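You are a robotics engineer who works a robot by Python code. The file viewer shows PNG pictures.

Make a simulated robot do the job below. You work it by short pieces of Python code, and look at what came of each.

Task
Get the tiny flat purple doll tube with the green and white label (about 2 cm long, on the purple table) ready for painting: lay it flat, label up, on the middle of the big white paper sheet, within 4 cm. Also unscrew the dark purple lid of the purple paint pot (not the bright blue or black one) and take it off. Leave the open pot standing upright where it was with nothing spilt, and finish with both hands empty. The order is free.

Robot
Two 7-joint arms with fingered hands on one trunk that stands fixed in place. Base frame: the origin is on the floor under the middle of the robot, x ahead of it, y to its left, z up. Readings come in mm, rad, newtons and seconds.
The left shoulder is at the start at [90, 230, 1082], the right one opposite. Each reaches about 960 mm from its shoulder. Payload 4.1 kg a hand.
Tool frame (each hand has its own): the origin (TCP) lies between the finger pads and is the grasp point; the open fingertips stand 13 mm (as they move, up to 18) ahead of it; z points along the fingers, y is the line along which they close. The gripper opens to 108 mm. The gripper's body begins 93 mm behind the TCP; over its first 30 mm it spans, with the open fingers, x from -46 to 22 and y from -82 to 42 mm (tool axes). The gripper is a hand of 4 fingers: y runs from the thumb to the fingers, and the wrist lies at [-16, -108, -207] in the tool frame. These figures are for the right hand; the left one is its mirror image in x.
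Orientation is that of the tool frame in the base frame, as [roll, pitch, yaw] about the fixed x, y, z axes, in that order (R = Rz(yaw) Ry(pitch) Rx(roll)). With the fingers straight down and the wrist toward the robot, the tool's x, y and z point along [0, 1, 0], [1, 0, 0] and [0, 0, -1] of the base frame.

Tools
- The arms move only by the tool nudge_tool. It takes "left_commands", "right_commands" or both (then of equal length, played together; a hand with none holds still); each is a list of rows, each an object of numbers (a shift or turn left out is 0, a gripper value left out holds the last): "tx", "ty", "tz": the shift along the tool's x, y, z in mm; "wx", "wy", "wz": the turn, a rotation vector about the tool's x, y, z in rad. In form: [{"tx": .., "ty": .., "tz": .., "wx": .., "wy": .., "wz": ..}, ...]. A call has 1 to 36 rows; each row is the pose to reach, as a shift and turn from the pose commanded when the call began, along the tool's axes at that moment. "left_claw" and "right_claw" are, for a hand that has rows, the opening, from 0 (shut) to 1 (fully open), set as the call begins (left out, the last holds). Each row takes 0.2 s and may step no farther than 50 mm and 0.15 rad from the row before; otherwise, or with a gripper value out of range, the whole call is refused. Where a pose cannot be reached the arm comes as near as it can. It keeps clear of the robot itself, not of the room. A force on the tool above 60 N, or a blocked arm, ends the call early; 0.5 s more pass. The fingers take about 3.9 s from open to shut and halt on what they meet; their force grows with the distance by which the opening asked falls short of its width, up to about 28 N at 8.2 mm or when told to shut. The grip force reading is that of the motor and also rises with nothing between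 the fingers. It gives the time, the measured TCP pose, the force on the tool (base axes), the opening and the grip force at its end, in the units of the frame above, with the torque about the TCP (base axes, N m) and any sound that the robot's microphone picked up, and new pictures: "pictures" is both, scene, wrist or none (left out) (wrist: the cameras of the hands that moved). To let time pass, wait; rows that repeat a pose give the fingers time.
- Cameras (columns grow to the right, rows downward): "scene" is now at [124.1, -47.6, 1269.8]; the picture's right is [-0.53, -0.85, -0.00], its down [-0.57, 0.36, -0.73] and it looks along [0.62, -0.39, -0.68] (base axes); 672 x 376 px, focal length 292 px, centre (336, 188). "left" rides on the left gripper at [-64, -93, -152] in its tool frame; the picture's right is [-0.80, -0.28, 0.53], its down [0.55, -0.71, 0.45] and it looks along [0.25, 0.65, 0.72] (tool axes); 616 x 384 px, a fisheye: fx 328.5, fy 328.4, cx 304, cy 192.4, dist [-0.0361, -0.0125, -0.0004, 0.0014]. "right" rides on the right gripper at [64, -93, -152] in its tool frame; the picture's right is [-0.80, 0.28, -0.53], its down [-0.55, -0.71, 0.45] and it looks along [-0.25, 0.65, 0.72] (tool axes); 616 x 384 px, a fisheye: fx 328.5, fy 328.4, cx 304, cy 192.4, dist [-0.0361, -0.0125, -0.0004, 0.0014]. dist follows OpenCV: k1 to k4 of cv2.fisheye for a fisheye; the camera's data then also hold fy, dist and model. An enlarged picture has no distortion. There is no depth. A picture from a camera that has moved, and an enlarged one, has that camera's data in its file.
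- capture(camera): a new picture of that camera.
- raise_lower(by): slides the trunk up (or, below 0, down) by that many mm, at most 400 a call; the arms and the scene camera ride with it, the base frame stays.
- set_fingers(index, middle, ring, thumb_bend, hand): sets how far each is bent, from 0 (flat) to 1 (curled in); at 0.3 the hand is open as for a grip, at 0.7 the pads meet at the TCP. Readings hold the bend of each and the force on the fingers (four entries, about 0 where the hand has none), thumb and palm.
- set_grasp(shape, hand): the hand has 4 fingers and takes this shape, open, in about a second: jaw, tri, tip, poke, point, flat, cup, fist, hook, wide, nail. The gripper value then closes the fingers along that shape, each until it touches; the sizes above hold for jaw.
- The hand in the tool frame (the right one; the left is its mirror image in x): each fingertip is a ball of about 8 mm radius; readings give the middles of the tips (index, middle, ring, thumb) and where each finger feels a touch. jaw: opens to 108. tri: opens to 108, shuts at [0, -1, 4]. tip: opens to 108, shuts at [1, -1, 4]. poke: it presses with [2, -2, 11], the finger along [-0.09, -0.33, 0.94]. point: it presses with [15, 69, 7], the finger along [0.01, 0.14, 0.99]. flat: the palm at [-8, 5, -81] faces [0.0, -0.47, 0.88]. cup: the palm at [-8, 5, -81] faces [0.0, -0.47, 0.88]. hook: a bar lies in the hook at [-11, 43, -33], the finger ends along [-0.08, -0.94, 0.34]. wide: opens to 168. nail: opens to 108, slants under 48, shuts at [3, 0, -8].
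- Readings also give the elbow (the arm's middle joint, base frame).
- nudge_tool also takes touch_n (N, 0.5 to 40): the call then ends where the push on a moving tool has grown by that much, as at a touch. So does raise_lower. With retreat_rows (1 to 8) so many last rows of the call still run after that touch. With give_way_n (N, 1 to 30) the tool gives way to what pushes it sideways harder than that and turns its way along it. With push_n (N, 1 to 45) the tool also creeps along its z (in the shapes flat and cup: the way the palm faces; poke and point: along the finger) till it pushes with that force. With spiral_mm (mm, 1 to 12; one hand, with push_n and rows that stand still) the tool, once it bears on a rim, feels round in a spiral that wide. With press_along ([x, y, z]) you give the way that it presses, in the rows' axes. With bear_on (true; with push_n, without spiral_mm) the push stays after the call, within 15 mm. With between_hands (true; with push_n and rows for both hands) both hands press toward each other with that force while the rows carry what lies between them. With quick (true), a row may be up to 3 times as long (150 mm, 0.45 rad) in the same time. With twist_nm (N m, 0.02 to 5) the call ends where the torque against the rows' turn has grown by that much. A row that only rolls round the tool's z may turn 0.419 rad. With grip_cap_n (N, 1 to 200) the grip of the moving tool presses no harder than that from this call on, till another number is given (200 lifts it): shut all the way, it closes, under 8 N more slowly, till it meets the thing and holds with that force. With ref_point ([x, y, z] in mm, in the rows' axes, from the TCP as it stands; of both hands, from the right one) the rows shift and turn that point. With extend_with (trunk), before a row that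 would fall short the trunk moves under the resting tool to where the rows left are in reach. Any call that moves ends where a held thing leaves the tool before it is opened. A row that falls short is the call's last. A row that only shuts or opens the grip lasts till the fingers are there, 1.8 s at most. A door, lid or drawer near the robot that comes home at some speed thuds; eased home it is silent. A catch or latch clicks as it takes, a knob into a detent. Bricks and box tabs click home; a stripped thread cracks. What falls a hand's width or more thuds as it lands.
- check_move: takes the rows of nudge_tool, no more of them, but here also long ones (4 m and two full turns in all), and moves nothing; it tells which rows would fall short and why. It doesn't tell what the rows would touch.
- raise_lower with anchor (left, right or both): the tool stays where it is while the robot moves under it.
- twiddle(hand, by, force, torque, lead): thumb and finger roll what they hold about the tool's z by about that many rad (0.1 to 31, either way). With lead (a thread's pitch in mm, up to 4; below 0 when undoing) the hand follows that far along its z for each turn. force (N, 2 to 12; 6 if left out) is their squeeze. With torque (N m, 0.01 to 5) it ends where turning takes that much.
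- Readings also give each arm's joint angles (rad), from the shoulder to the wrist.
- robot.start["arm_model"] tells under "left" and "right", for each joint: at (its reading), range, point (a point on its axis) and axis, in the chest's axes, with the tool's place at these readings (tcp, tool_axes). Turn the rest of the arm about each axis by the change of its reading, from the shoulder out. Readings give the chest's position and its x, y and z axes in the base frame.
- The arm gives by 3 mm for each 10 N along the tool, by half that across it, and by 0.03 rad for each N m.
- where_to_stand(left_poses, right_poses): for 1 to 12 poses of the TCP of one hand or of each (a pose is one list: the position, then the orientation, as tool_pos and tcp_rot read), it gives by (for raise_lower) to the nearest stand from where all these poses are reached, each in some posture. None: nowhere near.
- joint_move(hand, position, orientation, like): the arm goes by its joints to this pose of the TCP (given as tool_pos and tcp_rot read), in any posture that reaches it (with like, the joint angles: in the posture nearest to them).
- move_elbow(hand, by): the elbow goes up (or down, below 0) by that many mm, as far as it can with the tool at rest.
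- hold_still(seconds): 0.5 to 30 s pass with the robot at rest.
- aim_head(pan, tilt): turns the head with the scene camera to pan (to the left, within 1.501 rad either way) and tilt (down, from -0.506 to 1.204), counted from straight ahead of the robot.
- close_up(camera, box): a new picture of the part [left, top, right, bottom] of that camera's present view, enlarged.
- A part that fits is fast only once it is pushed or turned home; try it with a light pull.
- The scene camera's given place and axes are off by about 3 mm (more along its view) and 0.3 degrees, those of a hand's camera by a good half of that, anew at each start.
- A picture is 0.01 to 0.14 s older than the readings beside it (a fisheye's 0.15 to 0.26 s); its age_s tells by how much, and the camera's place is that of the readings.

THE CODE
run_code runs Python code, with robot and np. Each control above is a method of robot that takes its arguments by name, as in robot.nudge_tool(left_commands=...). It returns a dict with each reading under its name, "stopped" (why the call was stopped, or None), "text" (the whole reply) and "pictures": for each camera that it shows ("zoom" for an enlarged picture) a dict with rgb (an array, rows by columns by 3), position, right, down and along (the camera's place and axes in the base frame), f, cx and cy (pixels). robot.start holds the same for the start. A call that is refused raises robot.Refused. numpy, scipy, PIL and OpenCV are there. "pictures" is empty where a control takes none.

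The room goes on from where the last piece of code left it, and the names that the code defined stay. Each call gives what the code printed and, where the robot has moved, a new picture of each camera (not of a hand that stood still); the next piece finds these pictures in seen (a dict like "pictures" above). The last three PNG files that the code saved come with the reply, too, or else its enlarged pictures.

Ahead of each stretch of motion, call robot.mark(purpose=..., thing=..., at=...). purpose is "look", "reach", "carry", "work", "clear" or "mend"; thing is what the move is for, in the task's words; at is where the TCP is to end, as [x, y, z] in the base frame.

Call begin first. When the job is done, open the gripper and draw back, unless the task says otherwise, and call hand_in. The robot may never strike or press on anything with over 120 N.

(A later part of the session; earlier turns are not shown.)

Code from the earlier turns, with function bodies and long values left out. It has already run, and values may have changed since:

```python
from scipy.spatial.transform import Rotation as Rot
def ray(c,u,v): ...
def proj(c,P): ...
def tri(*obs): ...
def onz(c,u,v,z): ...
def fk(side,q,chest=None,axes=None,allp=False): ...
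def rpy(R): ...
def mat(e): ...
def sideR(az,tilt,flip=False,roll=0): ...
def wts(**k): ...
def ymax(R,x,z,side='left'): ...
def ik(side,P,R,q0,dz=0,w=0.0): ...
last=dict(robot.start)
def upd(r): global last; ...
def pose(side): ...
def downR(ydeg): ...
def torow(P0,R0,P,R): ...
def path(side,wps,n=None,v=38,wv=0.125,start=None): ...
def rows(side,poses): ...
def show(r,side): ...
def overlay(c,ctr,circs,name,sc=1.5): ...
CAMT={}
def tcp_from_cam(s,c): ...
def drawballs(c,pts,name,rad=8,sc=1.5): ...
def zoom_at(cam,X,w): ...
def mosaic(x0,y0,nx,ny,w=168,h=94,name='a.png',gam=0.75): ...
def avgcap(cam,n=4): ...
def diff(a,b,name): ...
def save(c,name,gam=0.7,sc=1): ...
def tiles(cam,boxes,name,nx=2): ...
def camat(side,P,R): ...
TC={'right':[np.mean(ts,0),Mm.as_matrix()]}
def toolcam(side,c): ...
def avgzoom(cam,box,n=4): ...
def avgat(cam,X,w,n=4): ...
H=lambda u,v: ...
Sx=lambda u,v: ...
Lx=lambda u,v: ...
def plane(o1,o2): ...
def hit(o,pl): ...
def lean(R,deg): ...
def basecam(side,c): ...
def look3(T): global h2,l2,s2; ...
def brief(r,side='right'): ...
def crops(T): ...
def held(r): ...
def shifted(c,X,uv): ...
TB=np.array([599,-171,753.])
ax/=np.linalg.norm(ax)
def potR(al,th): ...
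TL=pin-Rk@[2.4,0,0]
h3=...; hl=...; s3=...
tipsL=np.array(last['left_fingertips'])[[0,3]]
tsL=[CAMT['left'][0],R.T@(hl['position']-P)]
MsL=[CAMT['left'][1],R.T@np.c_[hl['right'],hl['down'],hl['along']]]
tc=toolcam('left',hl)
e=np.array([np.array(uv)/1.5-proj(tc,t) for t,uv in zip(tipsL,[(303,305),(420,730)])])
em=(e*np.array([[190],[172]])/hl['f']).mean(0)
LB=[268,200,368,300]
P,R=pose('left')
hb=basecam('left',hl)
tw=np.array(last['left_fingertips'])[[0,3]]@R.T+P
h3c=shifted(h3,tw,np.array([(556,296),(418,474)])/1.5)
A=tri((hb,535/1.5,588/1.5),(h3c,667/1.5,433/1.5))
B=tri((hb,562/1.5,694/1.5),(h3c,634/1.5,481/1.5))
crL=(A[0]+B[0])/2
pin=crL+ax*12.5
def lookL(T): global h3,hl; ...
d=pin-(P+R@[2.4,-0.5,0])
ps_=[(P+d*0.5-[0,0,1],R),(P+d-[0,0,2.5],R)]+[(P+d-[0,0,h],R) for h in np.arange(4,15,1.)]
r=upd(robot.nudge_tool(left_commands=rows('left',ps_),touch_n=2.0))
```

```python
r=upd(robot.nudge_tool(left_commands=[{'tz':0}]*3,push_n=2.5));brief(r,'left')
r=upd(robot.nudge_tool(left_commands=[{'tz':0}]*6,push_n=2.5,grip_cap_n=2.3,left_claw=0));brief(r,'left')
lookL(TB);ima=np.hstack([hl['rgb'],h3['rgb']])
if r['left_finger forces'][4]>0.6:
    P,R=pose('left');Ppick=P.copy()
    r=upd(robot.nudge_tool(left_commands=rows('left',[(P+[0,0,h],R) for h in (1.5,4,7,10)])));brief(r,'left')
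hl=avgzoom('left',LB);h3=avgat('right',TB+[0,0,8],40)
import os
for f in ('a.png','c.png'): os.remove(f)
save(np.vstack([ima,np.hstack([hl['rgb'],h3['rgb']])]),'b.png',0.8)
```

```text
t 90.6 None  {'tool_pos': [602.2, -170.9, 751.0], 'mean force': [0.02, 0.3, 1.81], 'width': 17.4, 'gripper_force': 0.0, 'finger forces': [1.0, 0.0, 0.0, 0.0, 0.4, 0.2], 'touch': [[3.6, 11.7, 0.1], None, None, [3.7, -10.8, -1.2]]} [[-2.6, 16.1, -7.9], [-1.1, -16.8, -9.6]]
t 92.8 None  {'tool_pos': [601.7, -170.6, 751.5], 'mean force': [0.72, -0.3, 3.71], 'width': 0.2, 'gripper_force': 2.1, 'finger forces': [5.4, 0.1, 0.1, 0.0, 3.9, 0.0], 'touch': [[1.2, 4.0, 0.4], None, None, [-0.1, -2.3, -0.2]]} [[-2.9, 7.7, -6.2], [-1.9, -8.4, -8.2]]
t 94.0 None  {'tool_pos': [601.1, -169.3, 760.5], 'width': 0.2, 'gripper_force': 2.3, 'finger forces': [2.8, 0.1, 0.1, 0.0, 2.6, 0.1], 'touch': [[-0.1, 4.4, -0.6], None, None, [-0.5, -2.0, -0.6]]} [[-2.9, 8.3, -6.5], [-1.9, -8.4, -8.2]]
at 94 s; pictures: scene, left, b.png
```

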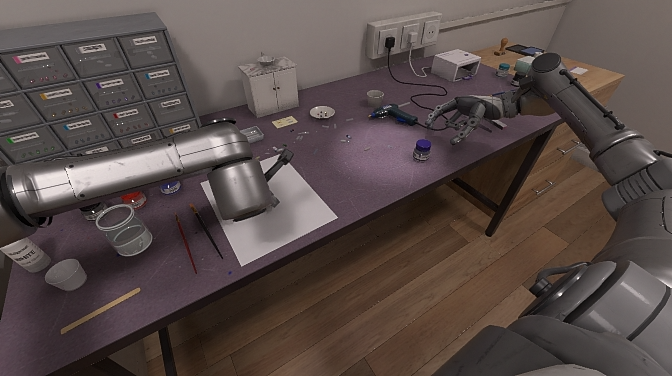

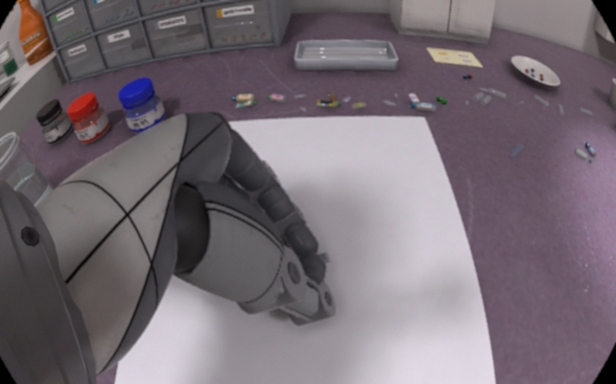

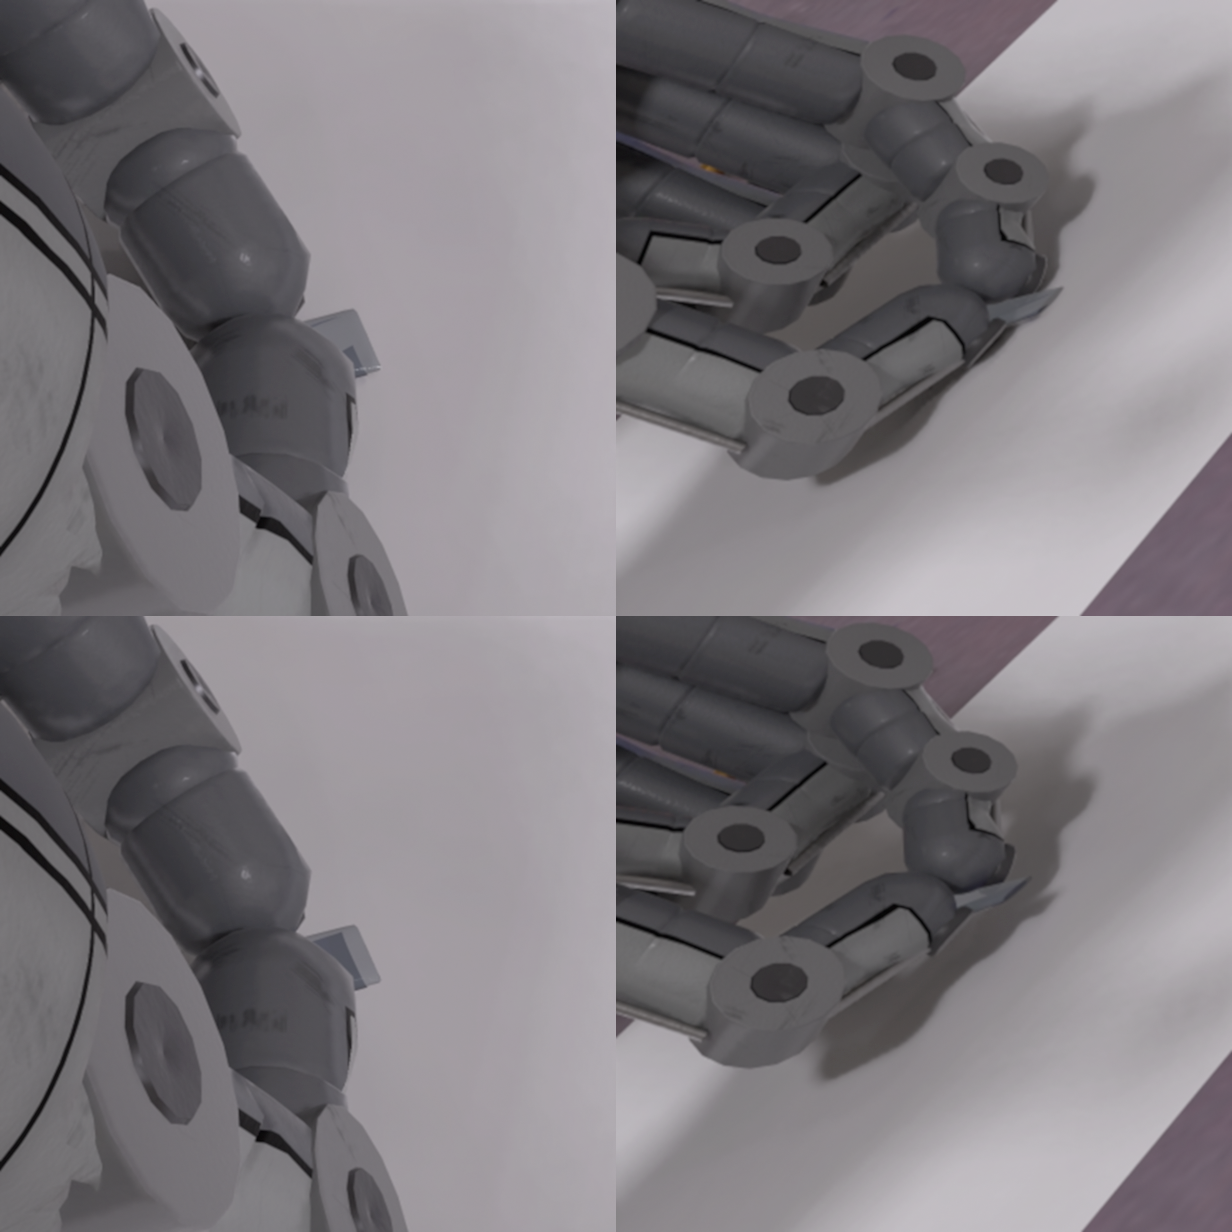

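```python
P,R=pose('left');hb=basecam('left',hl)
tw=np.array(last['left_fingertips'])[[0,3]]@R.T+P
h3c=shifted(h3,tw,np.array([(332,241),(292,296)]))
A=tri((hb,355,309),(h3c,415,261));B=tri((hb,381,365),(h3c,387,287));print(A,B)
At,Bt=R.T@(A[0]-P),R.T@(B[0]-P);print(At,Bt,np.linalg.norm(At-Bt))
crT=(At+Bt)/2
for c0 in ([1.5,1.2,-1.5],[2,1.2,-2]):
    u=crT-c0;print(u,np.linalg.norm(u),np.degrees(np.arctan2(-u[2],-u[0])),np.degrees(np.arctan2(u[1],-u[0])))
for yd in (-50,-60,-66):
  for ln in (78,):
    Rp=lean(downR(yd),ln);TP=np.array([604,-160,763.])
    pp=path('left',[([602,-168,770],lean(downR(10),-10)),([600,-165,775],lean(downR(-35),35)),(TP+[0,0,14],lean(downR(yd),60)),(TP+[0,0,12],Rp)],v=15,wv=0.085)
    print(yd,ln,len(pp),robot.check_move(left_commands=rows('left',pp[-35:]+[(TP-[0,0,5],Rp)]))['text'].split('\n')[0])
    print('  ',[tuple((p+Rr@[-64,-93,-152]).round()[[0,2]].tolist()) for p,Rr in pp[-10:]])
```

```text
(array([ 608.26, -177.43,  758.97]), array([0.09, 0.09])) (array([ 601.12, -180.04,  760.35]), array([0.03, 0.03]))
[-8.01  3.97  6.31] [-8.71 -3.63  5.13] 7.72439365970782
[-9.86 -1.03  7.22] 12.265079992057284 -36.1967105166413 -5.964807429366178
[-10.36  -1.03   7.72] 12.961970709266549 -36.676588454631116 -5.678938172910735
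-50 78 33 every row is in reach
   [(429.0, 834.0), (426.0, 824.0), (423.0, 815.0), (421.0, 805.0), (419.0, 795.0), (418.0, 782.0), (418.0, 770.0), (419.0, 757.0), (420.0, 748.0), (420.0, 744.0)]
-60 78 34 every row is in reach
   [(423.0, 827.0), (420.0, 819.0), (418.0, 812.0), (417.0, 804.0), (416.0, 795.0), (415.0, 783.0), (415.0, 770.0), (416.0, 757.0), (417.0, 748.0), (417.0, 744.0)]
-66 78 35 every row is in reach
   [(420.0, 824.0), (418.0, 816.0), (417.0, 810.0), (417.0, 803.0), (416.0, 795.0), (416.0, 783.0), (416.0, 770.0), (416.0, 757.0), (418.0, 748.0), (418.0, 744.0)]
at 94 s; pictures: scene
```

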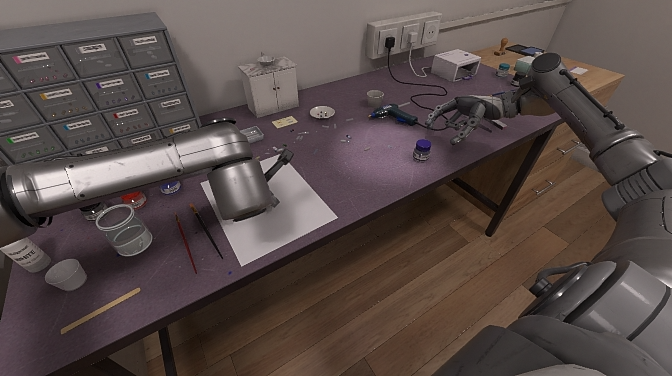

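```python
def heldL(r): return r['stopped'] is None and r['left_finger forces'][0]>0.5 and r['left_finger forces'][4]>0.5
Rp=lean(downR(-58),75);TP=np.array([600,-160,759.5])
robot.mark(purpose='mend',thing='tiny flat purple doll tube',at=TP.tolist())
pp=path('left',[([601,-167,766],lean(downR(10),-10)),([600,-163,769],lean(downR(-33),35)),(TP+[0,0,11],lean(downR(-54),58)),(TP+[0,0,7],Rp)],v=15,wv=0.085)
print(len(pp))
k=len(pp)-9
c=robot.check_move(left_commands=rows('left',pp))['text'];print(c)
if 'every row' in c:
    r=upd(robot.nudge_tool(left_commands=rows('left',pp[:k])));brief(r,'left');print(r['left_elbow'],r['left_joint angles'])
    print(fk('left',r['left_joint angles'],r['chest position'],allp=True)[2])
lookL(TB+[0,8,5])
```

```text
33
every row is in reach
left fingertips at the last pose, as now bent (base frame): [[599.0, -172.0, 766.0], [555.0, -185.0, 790.0], [551.0, -184.0, 810.0], [589.0, -159.0, 767.0]]
t 99.3 None  {'tool_pos': [599.1, -163.3, 769.6], 'width': 0.2, 'gripper_force': 1.9, 'finger forces': [3.0, 0.1, 0.0, 0.1, 3.7, 0.1], 'touch': [[0.4, 2.6, -0.5], None, None, [-1.2, -0.5, -1.6]]} [[-2.9, 8.3, -6.5], [-1.6, -6.9, -7.3]]
[443.8, 96.6, 1107.3] [1.873, 0.093, -1.688, 1.461, -2.297, 1.386, -2.18]
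[[  71.33  164.99 1012.54]
 [  92.13  230.21 1039.44]
 [ 199.37  197.79 1064.43]
 [ 444.7    94.34 1108.45]
 [ 468.57   -6.9  1071.95]
 [ 423.47 -183.96  925.99]
 [ 469.74 -184.03  896.36]]
at 99 s; pictures: scene, left, a.png, c.png
```

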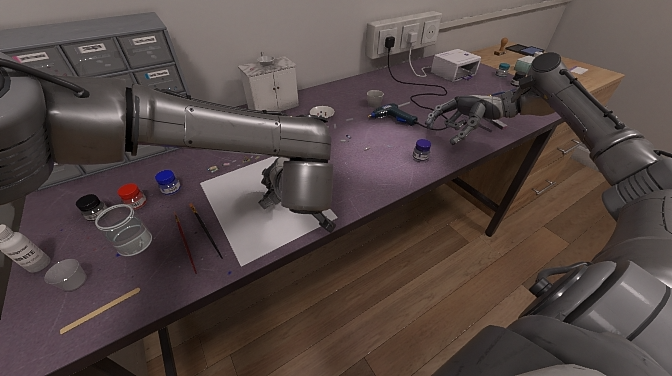

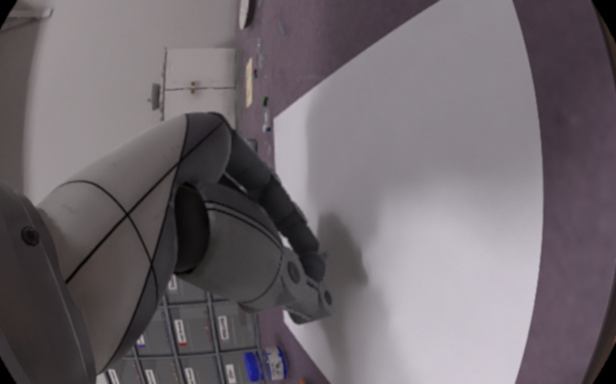

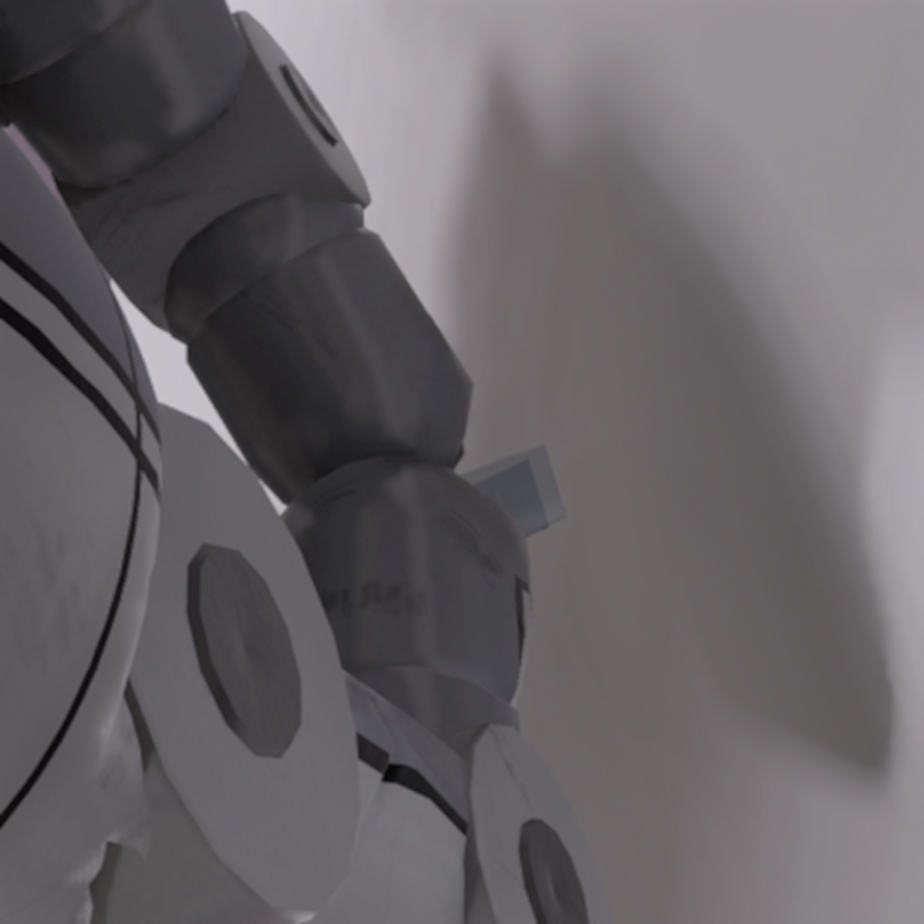

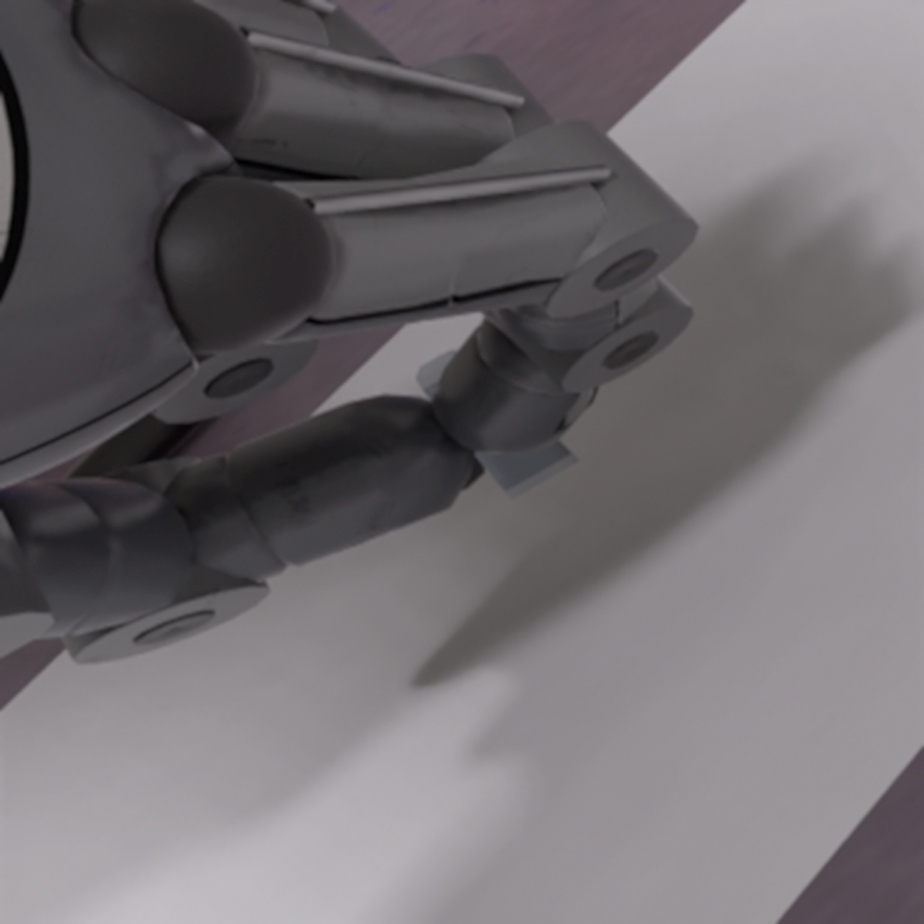

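```python
pp=path('left',[(TP+[0,0,9],lean(downR(-54),60)),(TP+[0,0,5],Rp)],v=15,wv=0.085)
print(len(pp),[tuple((p+Rr@[-64,-93,-152]).round()[[0,2]].tolist()) for p,Rr in pp])
r=upd(robot.nudge_tool(left_commands=rows('left',pp),grip_cap_n=1.7));brief(r,'left');print(r['left_elbow'],r['left_contact_force'])
lookL(TB+[0,12,0])
s3=avgat('scene',TP,50);save(s3,'b.png',0.8,1.5)
```

```text
9 [(424.0, 825.0), (421.0, 818.0), (418.0, 807.0), (415.0, 797.0), (413.0, 786.0), (411.0, 772.0), (411.0, 757.0), (412.0, 747.0), (412.0, 742.0)]
t 101.4 None  {'tool_pos': [600.3, -159.0, 765.0], 'width': 0.2, 'gripper_force': 1.9, 'finger forces': [2.6, 0.1, 0.0, 0.0, 3.6, 0.0], 'touch': [[-0.1, 2.8, -0.9], None, None, [-0.3, -1.3, -1.5]]} [[-3.0, 7.0, -5.8], [-2.3, -7.5, -9.4]]
[427.0, 53.0, 1083.2] [-0.4, -0.7, 0.2]
at 101 s; pictures: scene, left, a.png, c.png, b.png
```

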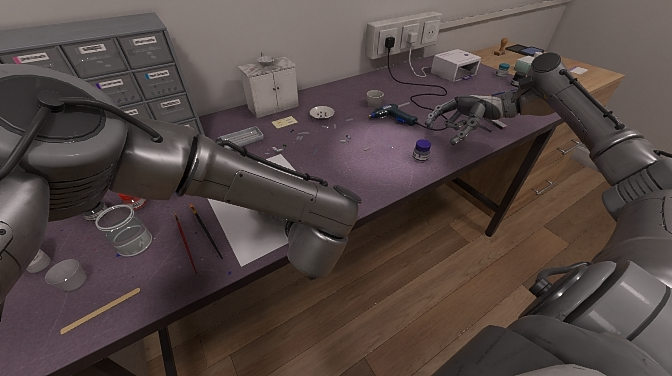

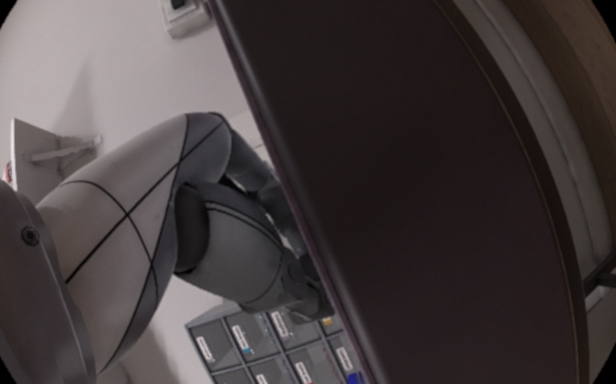

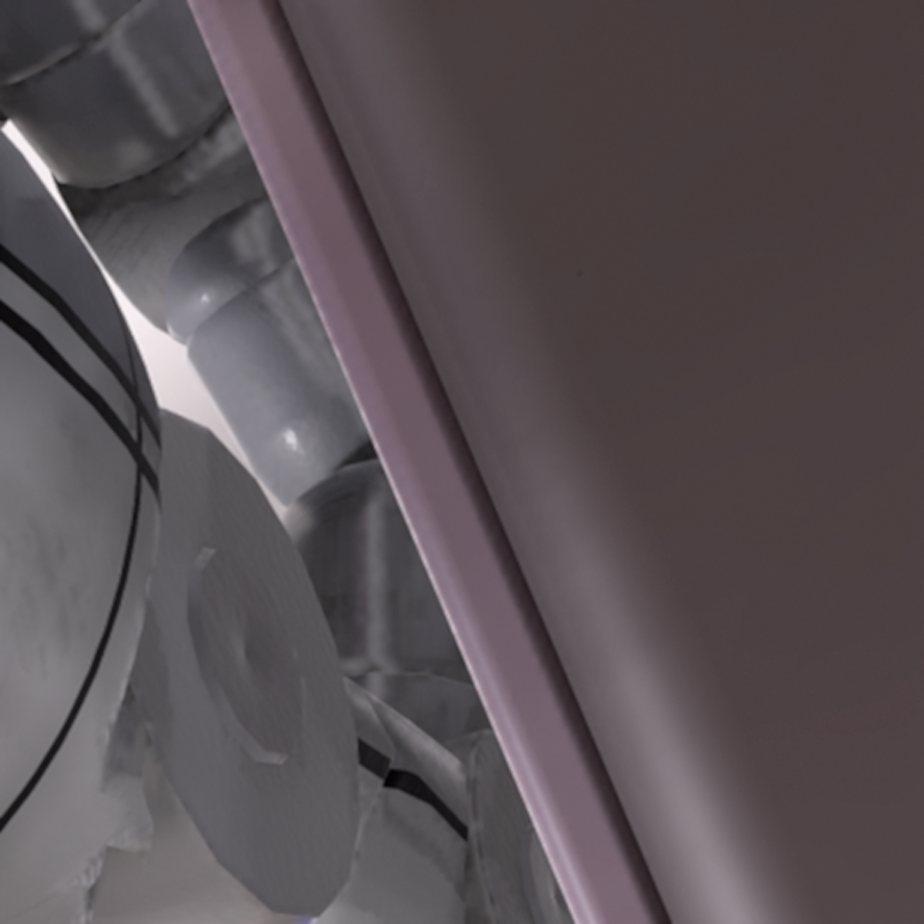

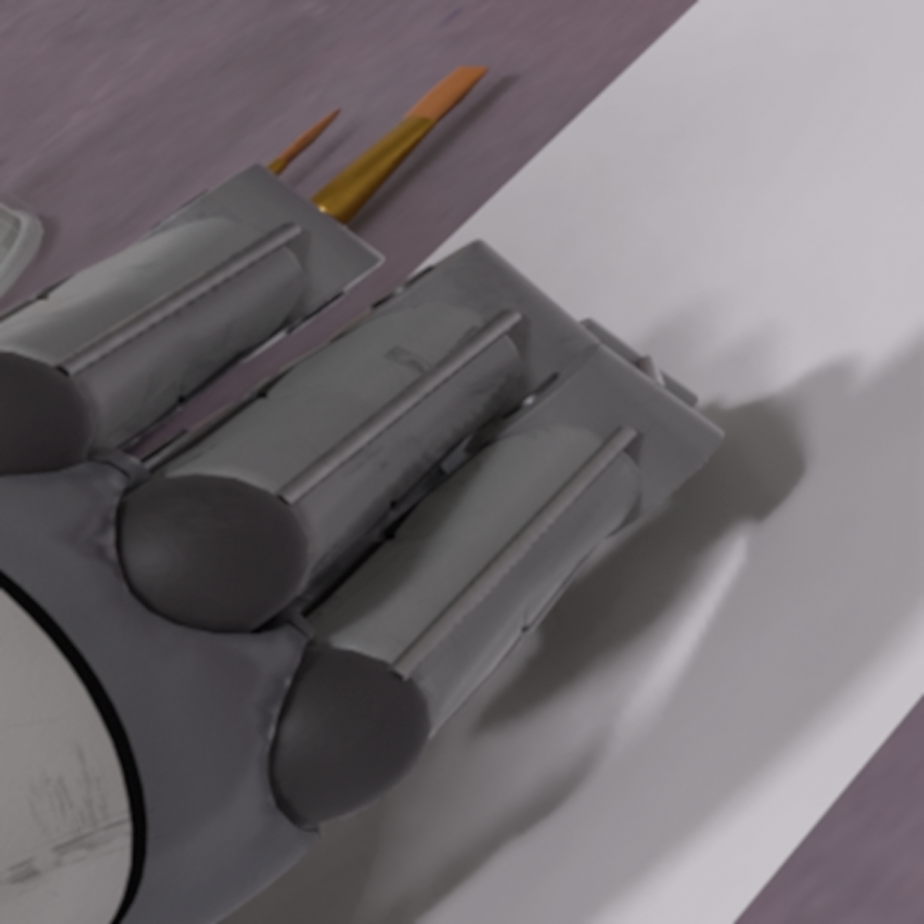

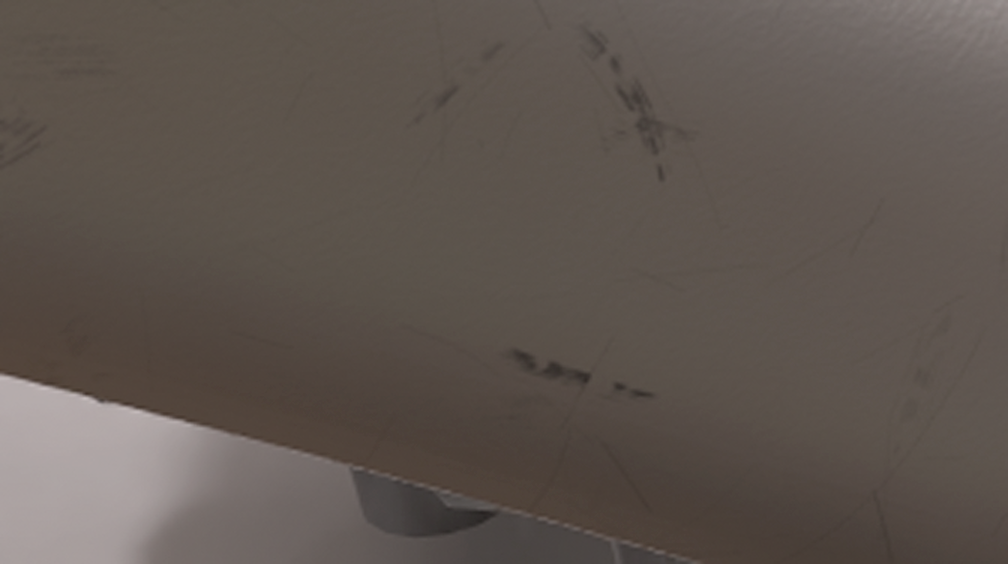

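```python
P,R=pose('left')
r=upd(robot.nudge_tool(left_commands=rows('left',[(P-[0,0,h],R) for h in (1.2,2.6,3.8,4.7,5.4,5.9)]),touch_n=1.8));brief(r,'left');print(r['left_contact_force'],r['left_torque'])
P,R=pose('left')
if P[2]<762:
    r=upd(robot.nudge_tool(left_commands=[{'tz':0}]*5,left_claw=26/108));brief(r,'left');print(r['left_contact_force'])
    robot.mark(purpose='clear',thing='tiny flat purple doll tube',at=(P+[-5,0,70]).tolist())
    r=upd(robot.nudge_tool(left_commands=rows('left',[(P+[-h/14,0,h],R) for h in (3,9,20,35,52,64,70)])));brief(r,'left')
hl=avgat('left',[598,-160,752],70);save(hl,'a.png',0.8,1.5)
h3=avgat('right',[598,-160,752],40);save(h3,'c.png',0.8,1.5)
```

```text
t 103.1 stopped in row 6 (left hand): the force on the tool changed by as much as was asked; the commanded pose now lies on the row's line, as far along as the tool got  {'tool_pos': [600.9, -158.6, 760.0], 'width': 0.2, 'gripper_force': 2.1, 'finger forces': [2.7, 0.0, 0.0, 0.0, 3.5, 0.0], 'touch': [[-0.8, 3.0, -0.9], None, None, [-0.8, -1.8, -4.0]]} [[-2.3, 7.0, -7.1], [-2.3, -7.5, -9.4]]
[0.7, -0.1, 0.7] [0.02, -0.02, 0.02]
t 105.3 None  {'tool_pos': [601.0, -158.5, 760.2], 'mean force': [-0.21, -0.11, 0.09], 'width': 25.4, 'gripper_force': 0.1, 'finger forces': [0.1, 0.0, 0.0, 0.0, 0.0, 0.1]} [[-0.8, 20.5, -6.7], [-0.2, -20.8, -8.6]]
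[-0.2, 1.3, -0.2]
t 107.3 None  {'tool_pos': [595.7, -159.9, 829.6], 'width': 25.4, 'gripper_force': 0.1, 'finger forces': [0.1, 0.1, 0.1, 0.1, 0.0, 0.1]} [[-0.8, 20.5, -6.7], [-0.2, -20.8, -8.6]]
at 107 s; pictures: scene, left, a.png, c.png
```

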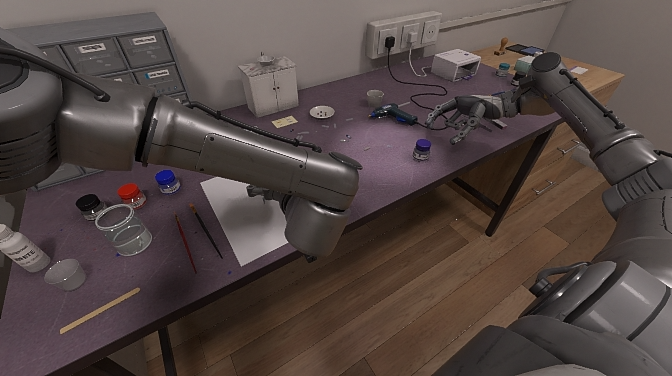

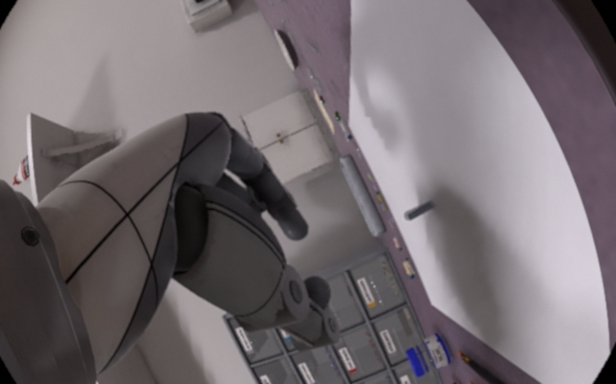

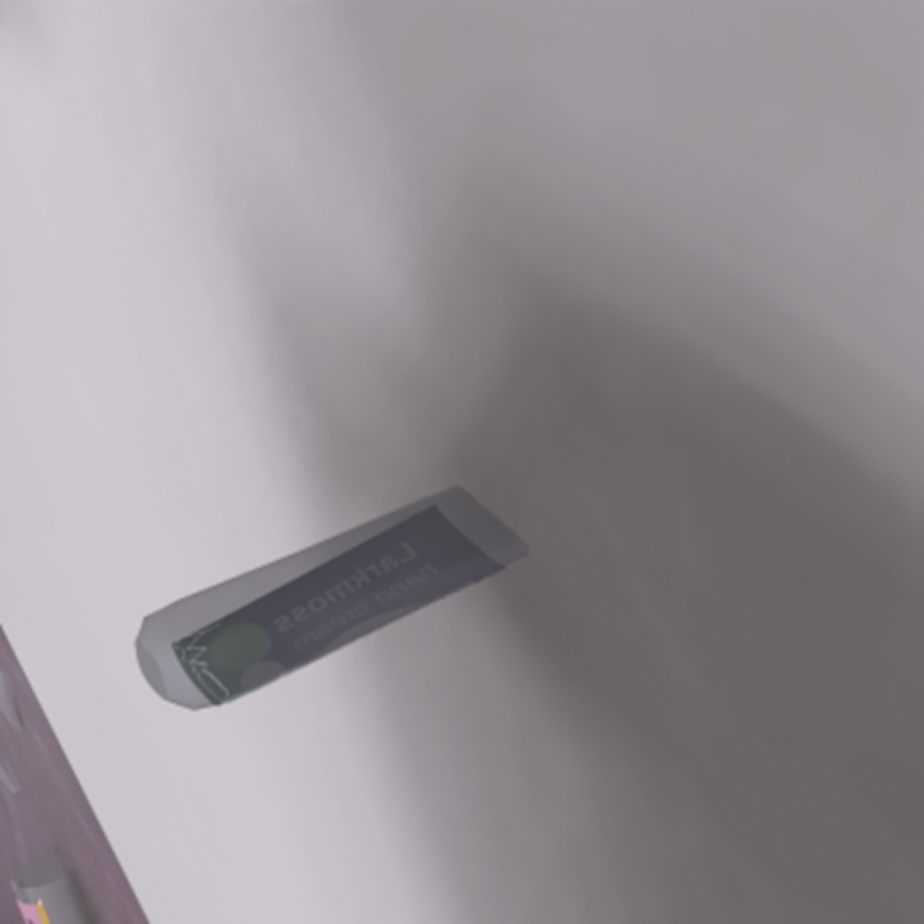

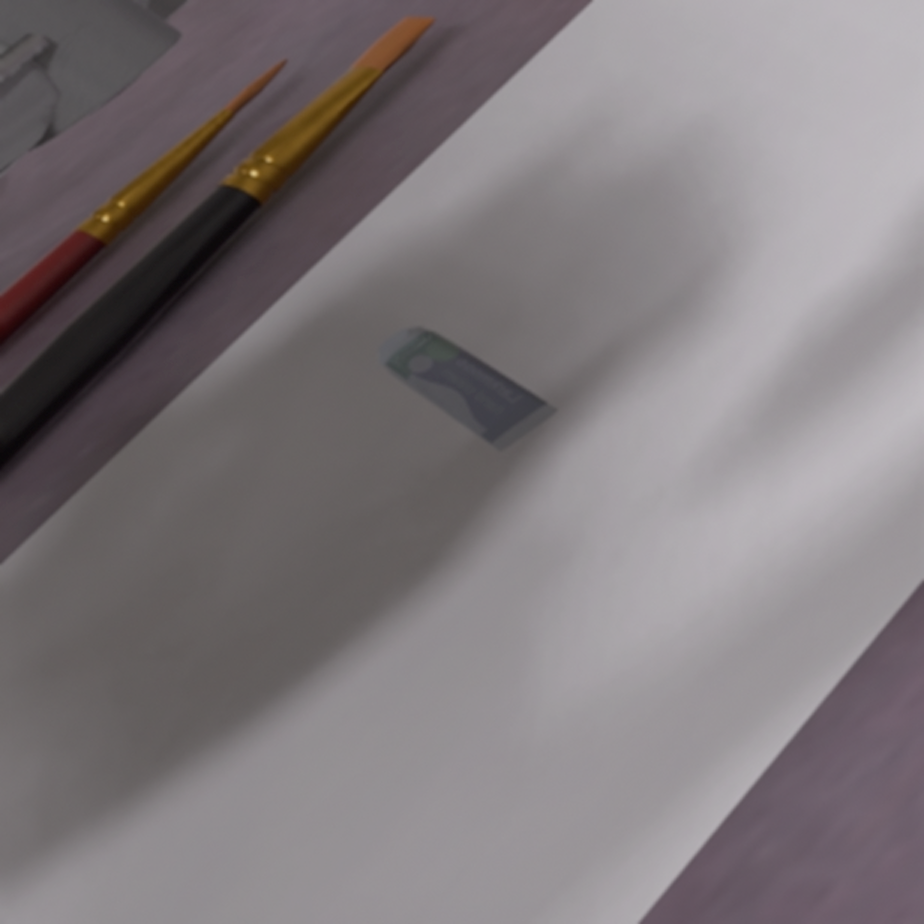

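```python
P,R=pose('left');hb=basecam('left',hl)
h3c=dict(h3)
off=np.array([h3c0 for h3c0 in (0,0)])
for nm,a_,b_ in [('c1',(458,486),(557,409)),('c2',(529,550),(502,450)),('green',(241,648),(437,348)),('white',(262,678),(419,363)),('head',(150,670),(393,337)),('lab1',(437,505),(548,403)),('lab2',(505,567),(494,444))]:
    print(nm,tri((hb,a_[0]/1.5,a_[1]/1.5),(h3,b_[0]/1.5,b_[1]/1.5)))
print(onz(hb,458/1.5,486/1.5,749.5),onz(hb,529/1.5,550/1.5,749.5))
h4=avgat('right',P+[0,0,-35],70);save(h4,'a.png',0.8,1.5)
s3=avgat('scene',[605,-155,765],60);save(s3,'b.png',0.8,1.5)
```

```text
c1 (array([ 603.17, -161.9 ,  750.4 ]), array([1.17, 1.17]))
c2 (array([ 597.03, -157.62,  750.35]), array([1.02, 1.02]))
green (array([ 602.37, -158.74,  765.13]), array([1.24, 1.24]))
white (array([ 600.37, -157.01,  765.04]), array([0.98, 0.98]))
head (array([ 600.37, -159.8 ,  770.33]), array([1.09, 1.09]))
lab1 (array([ 603.33, -161.45,  751.7 ]), array([1.05, 1.05]))
lab2 (array([ 597.22, -157.35,  751.66]), array([0.86, 0.86]))
[ 602.23 -162.23  749.5 ] [ 596.46 -157.91  749.5 ]
at 107 s; pictures: a.png, b.png
```

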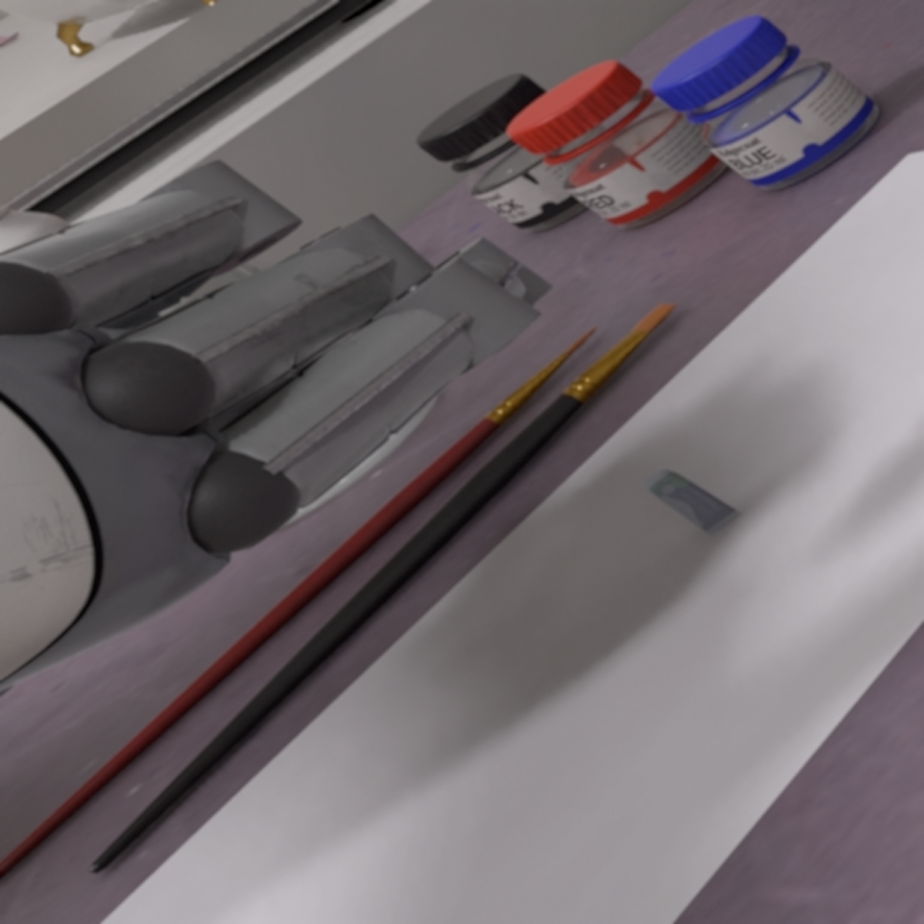

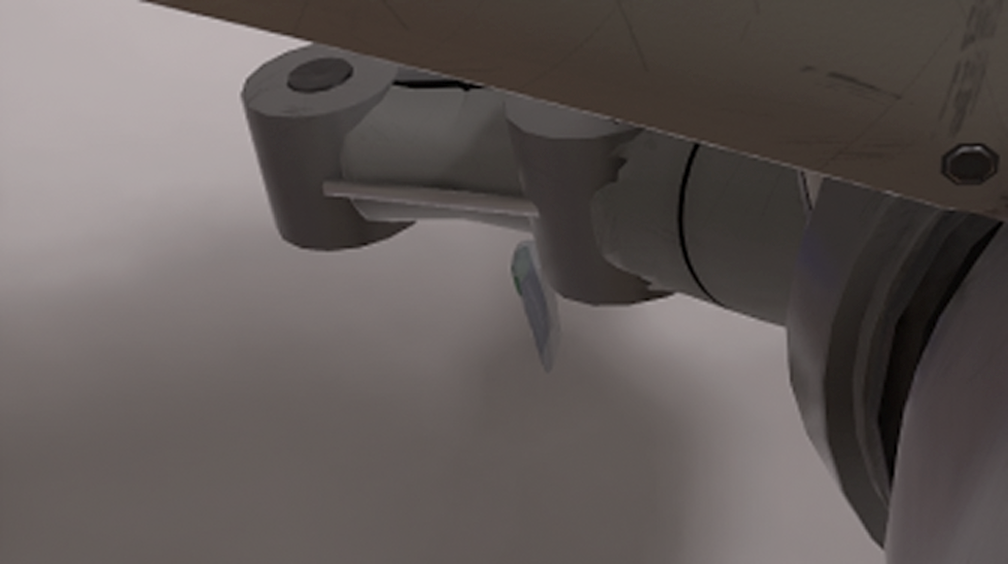

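```python
B0=np.array([599.8,-159.9,749.6]);n=np.array([np.cos(np.radians(54)),np.sin(np.radians(54)),0])
Rt=lean(downR(-38),52)
mid=np.array([-2.3,0.3,-8])
def tcp_for(dist,h): return B0+n*dist+[0,0,h]-Rt@mid
robot.mark(purpose='mend',thing='tiny flat purple doll tube',at=tcp_for(-1,17).tolist())
pp=path('left',[(tcp_for(17,50),Rt),(tcp_for(17,17),Rt)],v=14,wv=0.1)
pp+=pp[-1:]
print(len(pp),[tuple((p+Rr@[-64,-93,-152]).round()[[0,2]].tolist()) for p,Rr in pp])
rw=rows('left',pp)
c=robot.check_move(left_commands=rw)['text'];print(c)
if 'every row' in c:
    r=upd(robot.nudge_tool(left_commands=rw,left_claw=0,grip_cap_n=200));brief(r,'left');print(tcp_for(17,17))
hl=avgat('left',B0+[0,0,10],90);save(hl,'a.png',0.8,1.5)
h3=avgat('right',B0+[0,0,10],40);save(h3,'c.png',0.8,1.5)
```

```text
11 [(409.0, 811.0), (413.0, 817.0), (419.0, 823.0), (426.0, 829.0), (433.0, 834.0), (439.0, 838.0), (443.0, 835.0), (443.0, 822.0), (443.0, 812.0), (443.0, 807.0), (443.0, 807.0)]
every row is in reach
left fingertips at the last pose, as now bent (base frame): [[627.0, -157.0, 768.0], [590.0, -164.0, 804.0], [589.0, -159.0, 823.0], [593.0, -132.0, 770.0]]
t 110.0 None  {'tool_pos': [613.6, -139.4, 764.3], 'width': 2.6, 'gripper_force': 8.0, 'finger forces': [0.0, 0.1, 0.0, 0.0, 0.1, 0.0]} [[-3.7, 4.6, -9.4], [-3.8, -5.1, -10.1]]
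[ 614.31 -139.88  763.49]
at 110 s; pictures: scene, left, a.png, c.png
```

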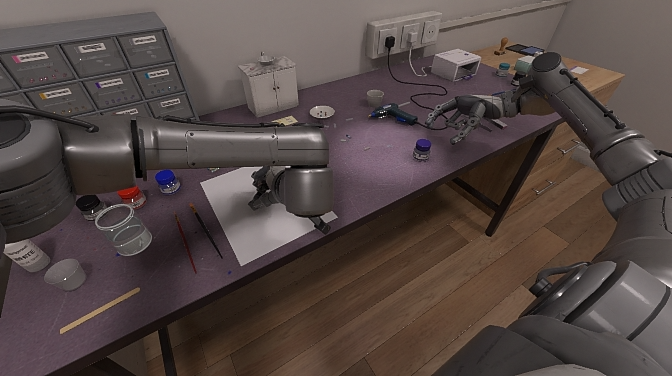

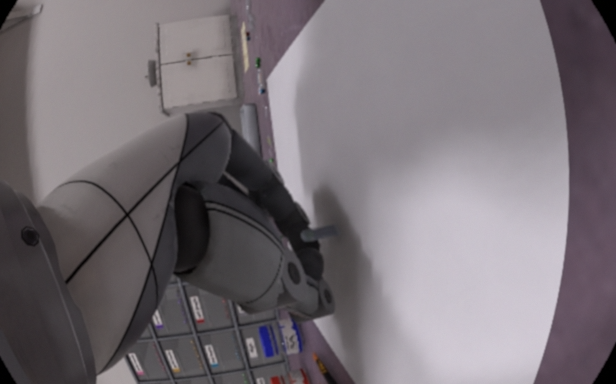

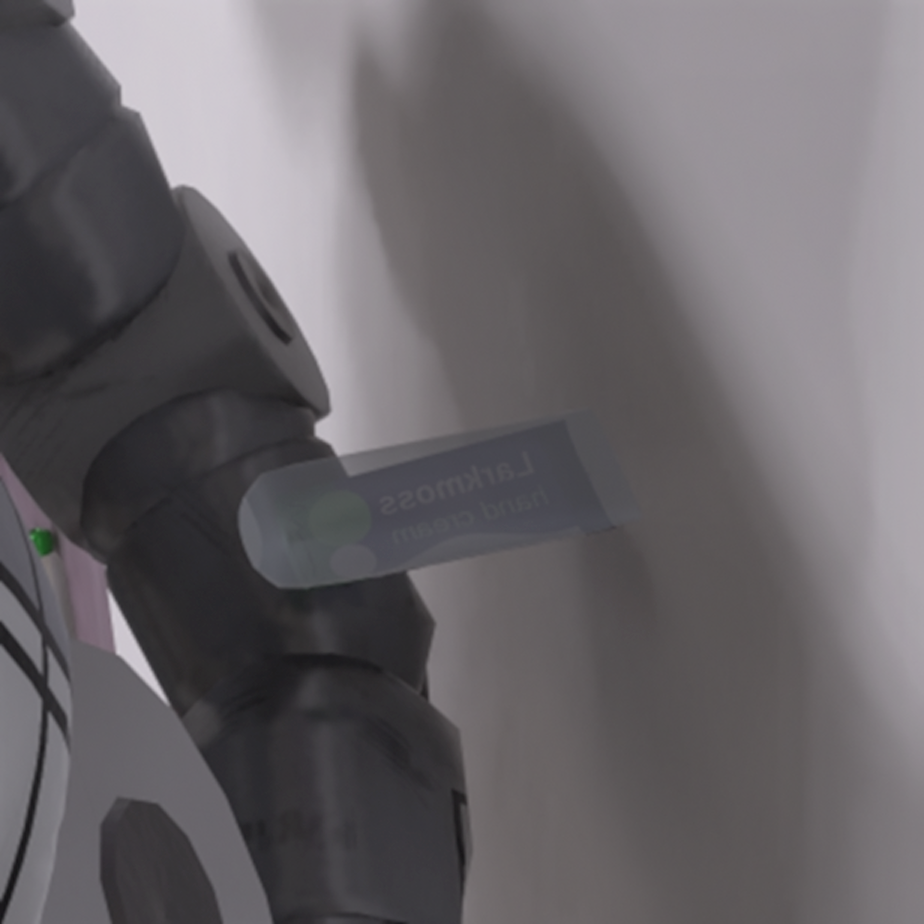

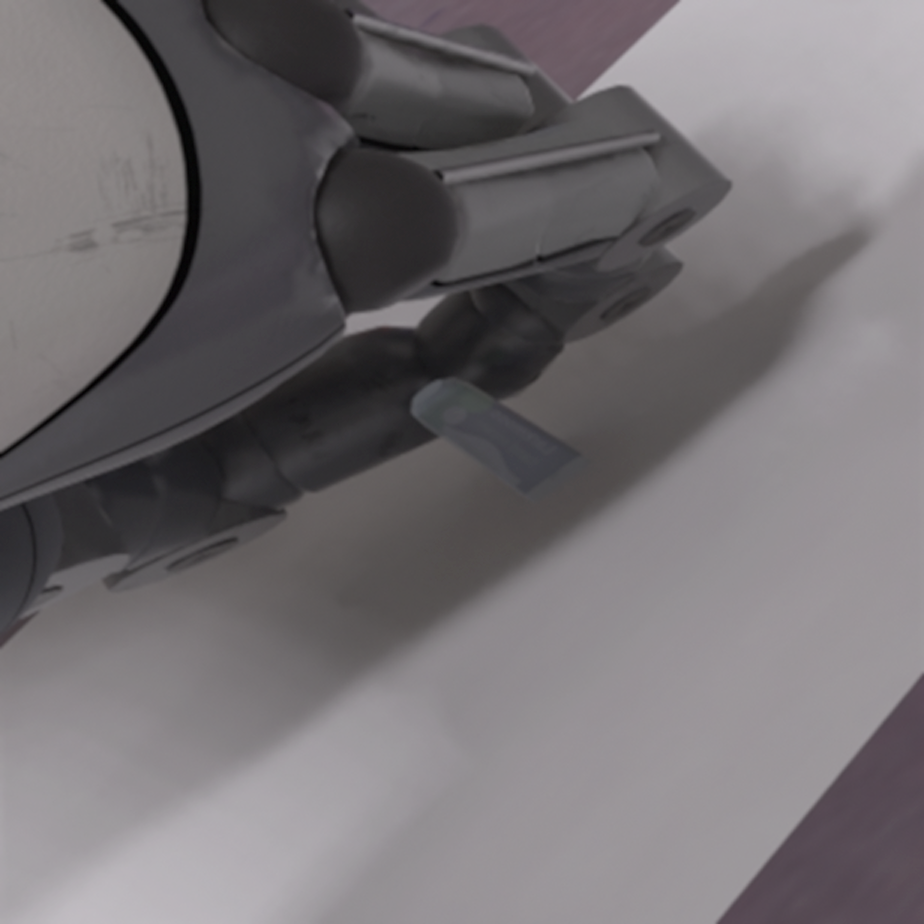

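```python
P,R=pose('left');hb=basecam('left',hl)
b0=(onz(hb,588/1.5,410/1.5,749.6)+onz(hb,640/1.5,518/1.5,749.6))/2
m=np.array(last['left_fingertips'])[[0,3]].mean(0)@R.T+P
lat=np.array([n[1],-n[0],0])
print(b0,(m-b0)@n,(m-b0)@lat,m[2]-749.6)
if abs((m-b0)@lat)<4:
    ps_=[(P-n*s,R) for s in (2,4.5,7,9,11,13,15,16)]+[(P-n*16+[0,0,h],R) for h in (3,10,22,32,38)]
    r=upd(robot.nudge_tool(left_commands=rows('left',ps_)));brief(r,'left')
hl=avgat('left',B0-n*10,70);save(hl,'a.png',0.8,1.5)
h3=avgat('right',B0-n*10,40);save(h3,'c.png',0.8,1.5)
```

```text
[ 604.83 -158.24  749.6 ] 10.41394556751139 -4.564762170409445 17.732236672933368
at 110 s; pictures: a.png, c.png
```

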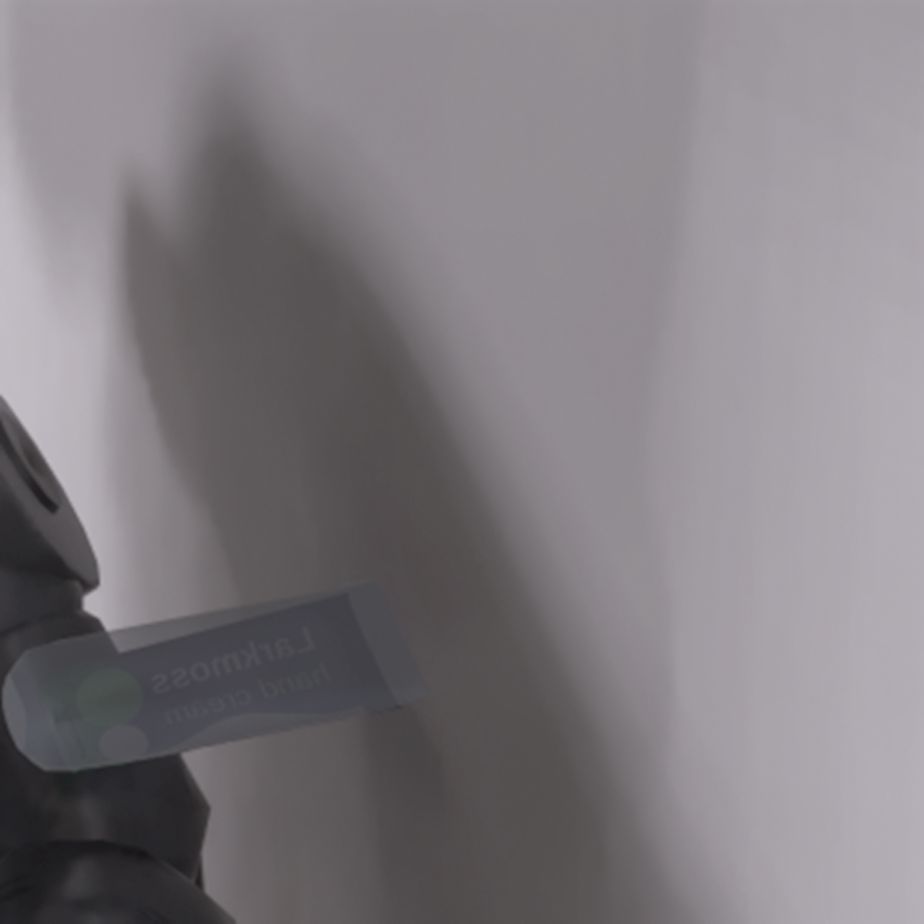

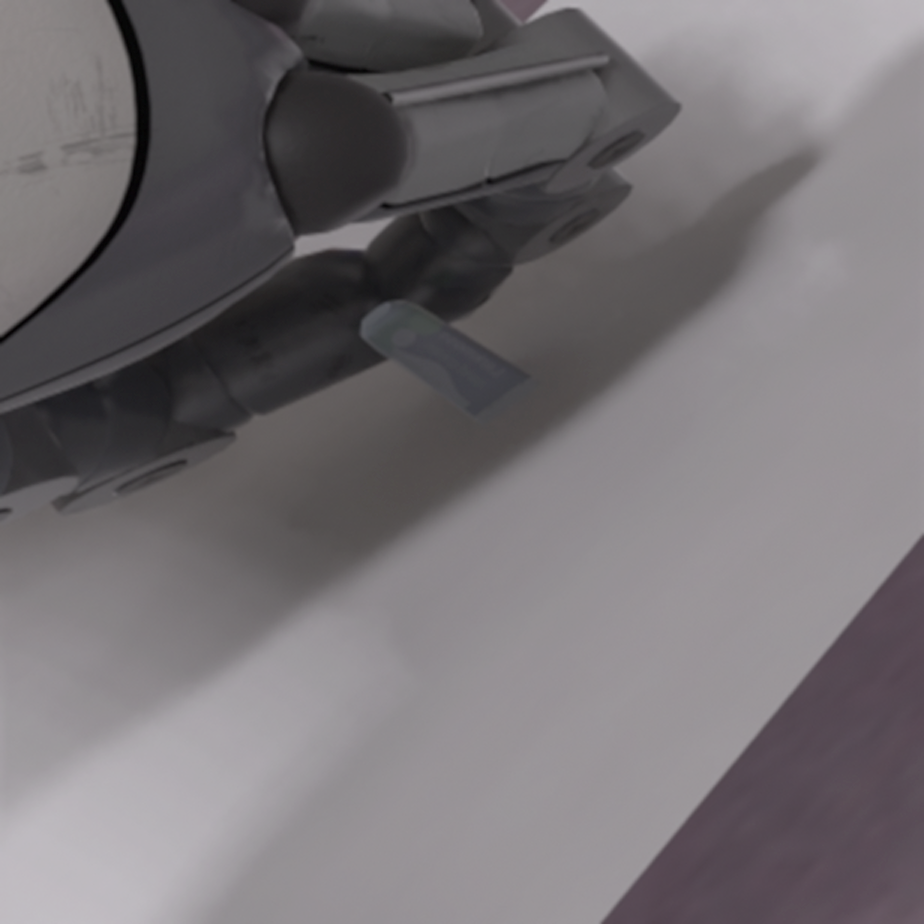

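```python
hb=basecam('left',hl)
g=(tri((hb,348/1.5,591/1.5),(h3,530/1.5,377/1.5))[0]+tri((hb,402/1.5,708/1.5),(h3,476/1.5,417/1.5))[0])/2
off=(m-g)@lat;print(g,(m-g)@n,off,m[2]-g[2])
if abs(off)<6:
    ps_=[(P-n*s-lat*off*min(1,s/5),R) for s in (2,4.5,7,9,11,13,15,16)]+[(P-n*16-lat*off+[0,0,h],R) for h in (3,10,22,32,38)]
    r=upd(robot.nudge_tool(left_commands=rows('left',ps_)));brief(r,'left')
hl=avgat('left',B0-n*10,70);save(hl,'a.png',0.8,1.5)
h3=avgat('right',B0-n*10,40);save(h3,'c.png',0.8,1.5)
```

```text
[ 600.33 -159.39  752.66] 13.990269668228724 -1.6045163996808387 14.671833424064857
t 113.1 None  {'tool_pos': [606.0, -153.6, 802.1], 'width': 4.5, 'gripper_force': 28.2, 'finger forces': [0.0, 0.0, 0.0, 0.0, 0.1, 0.0]} [[-3.6, 6.1, -8.8], [-2.3, -8.6, -11.4]]
at 113 s; pictures: scene, left, a.png, c.png
```

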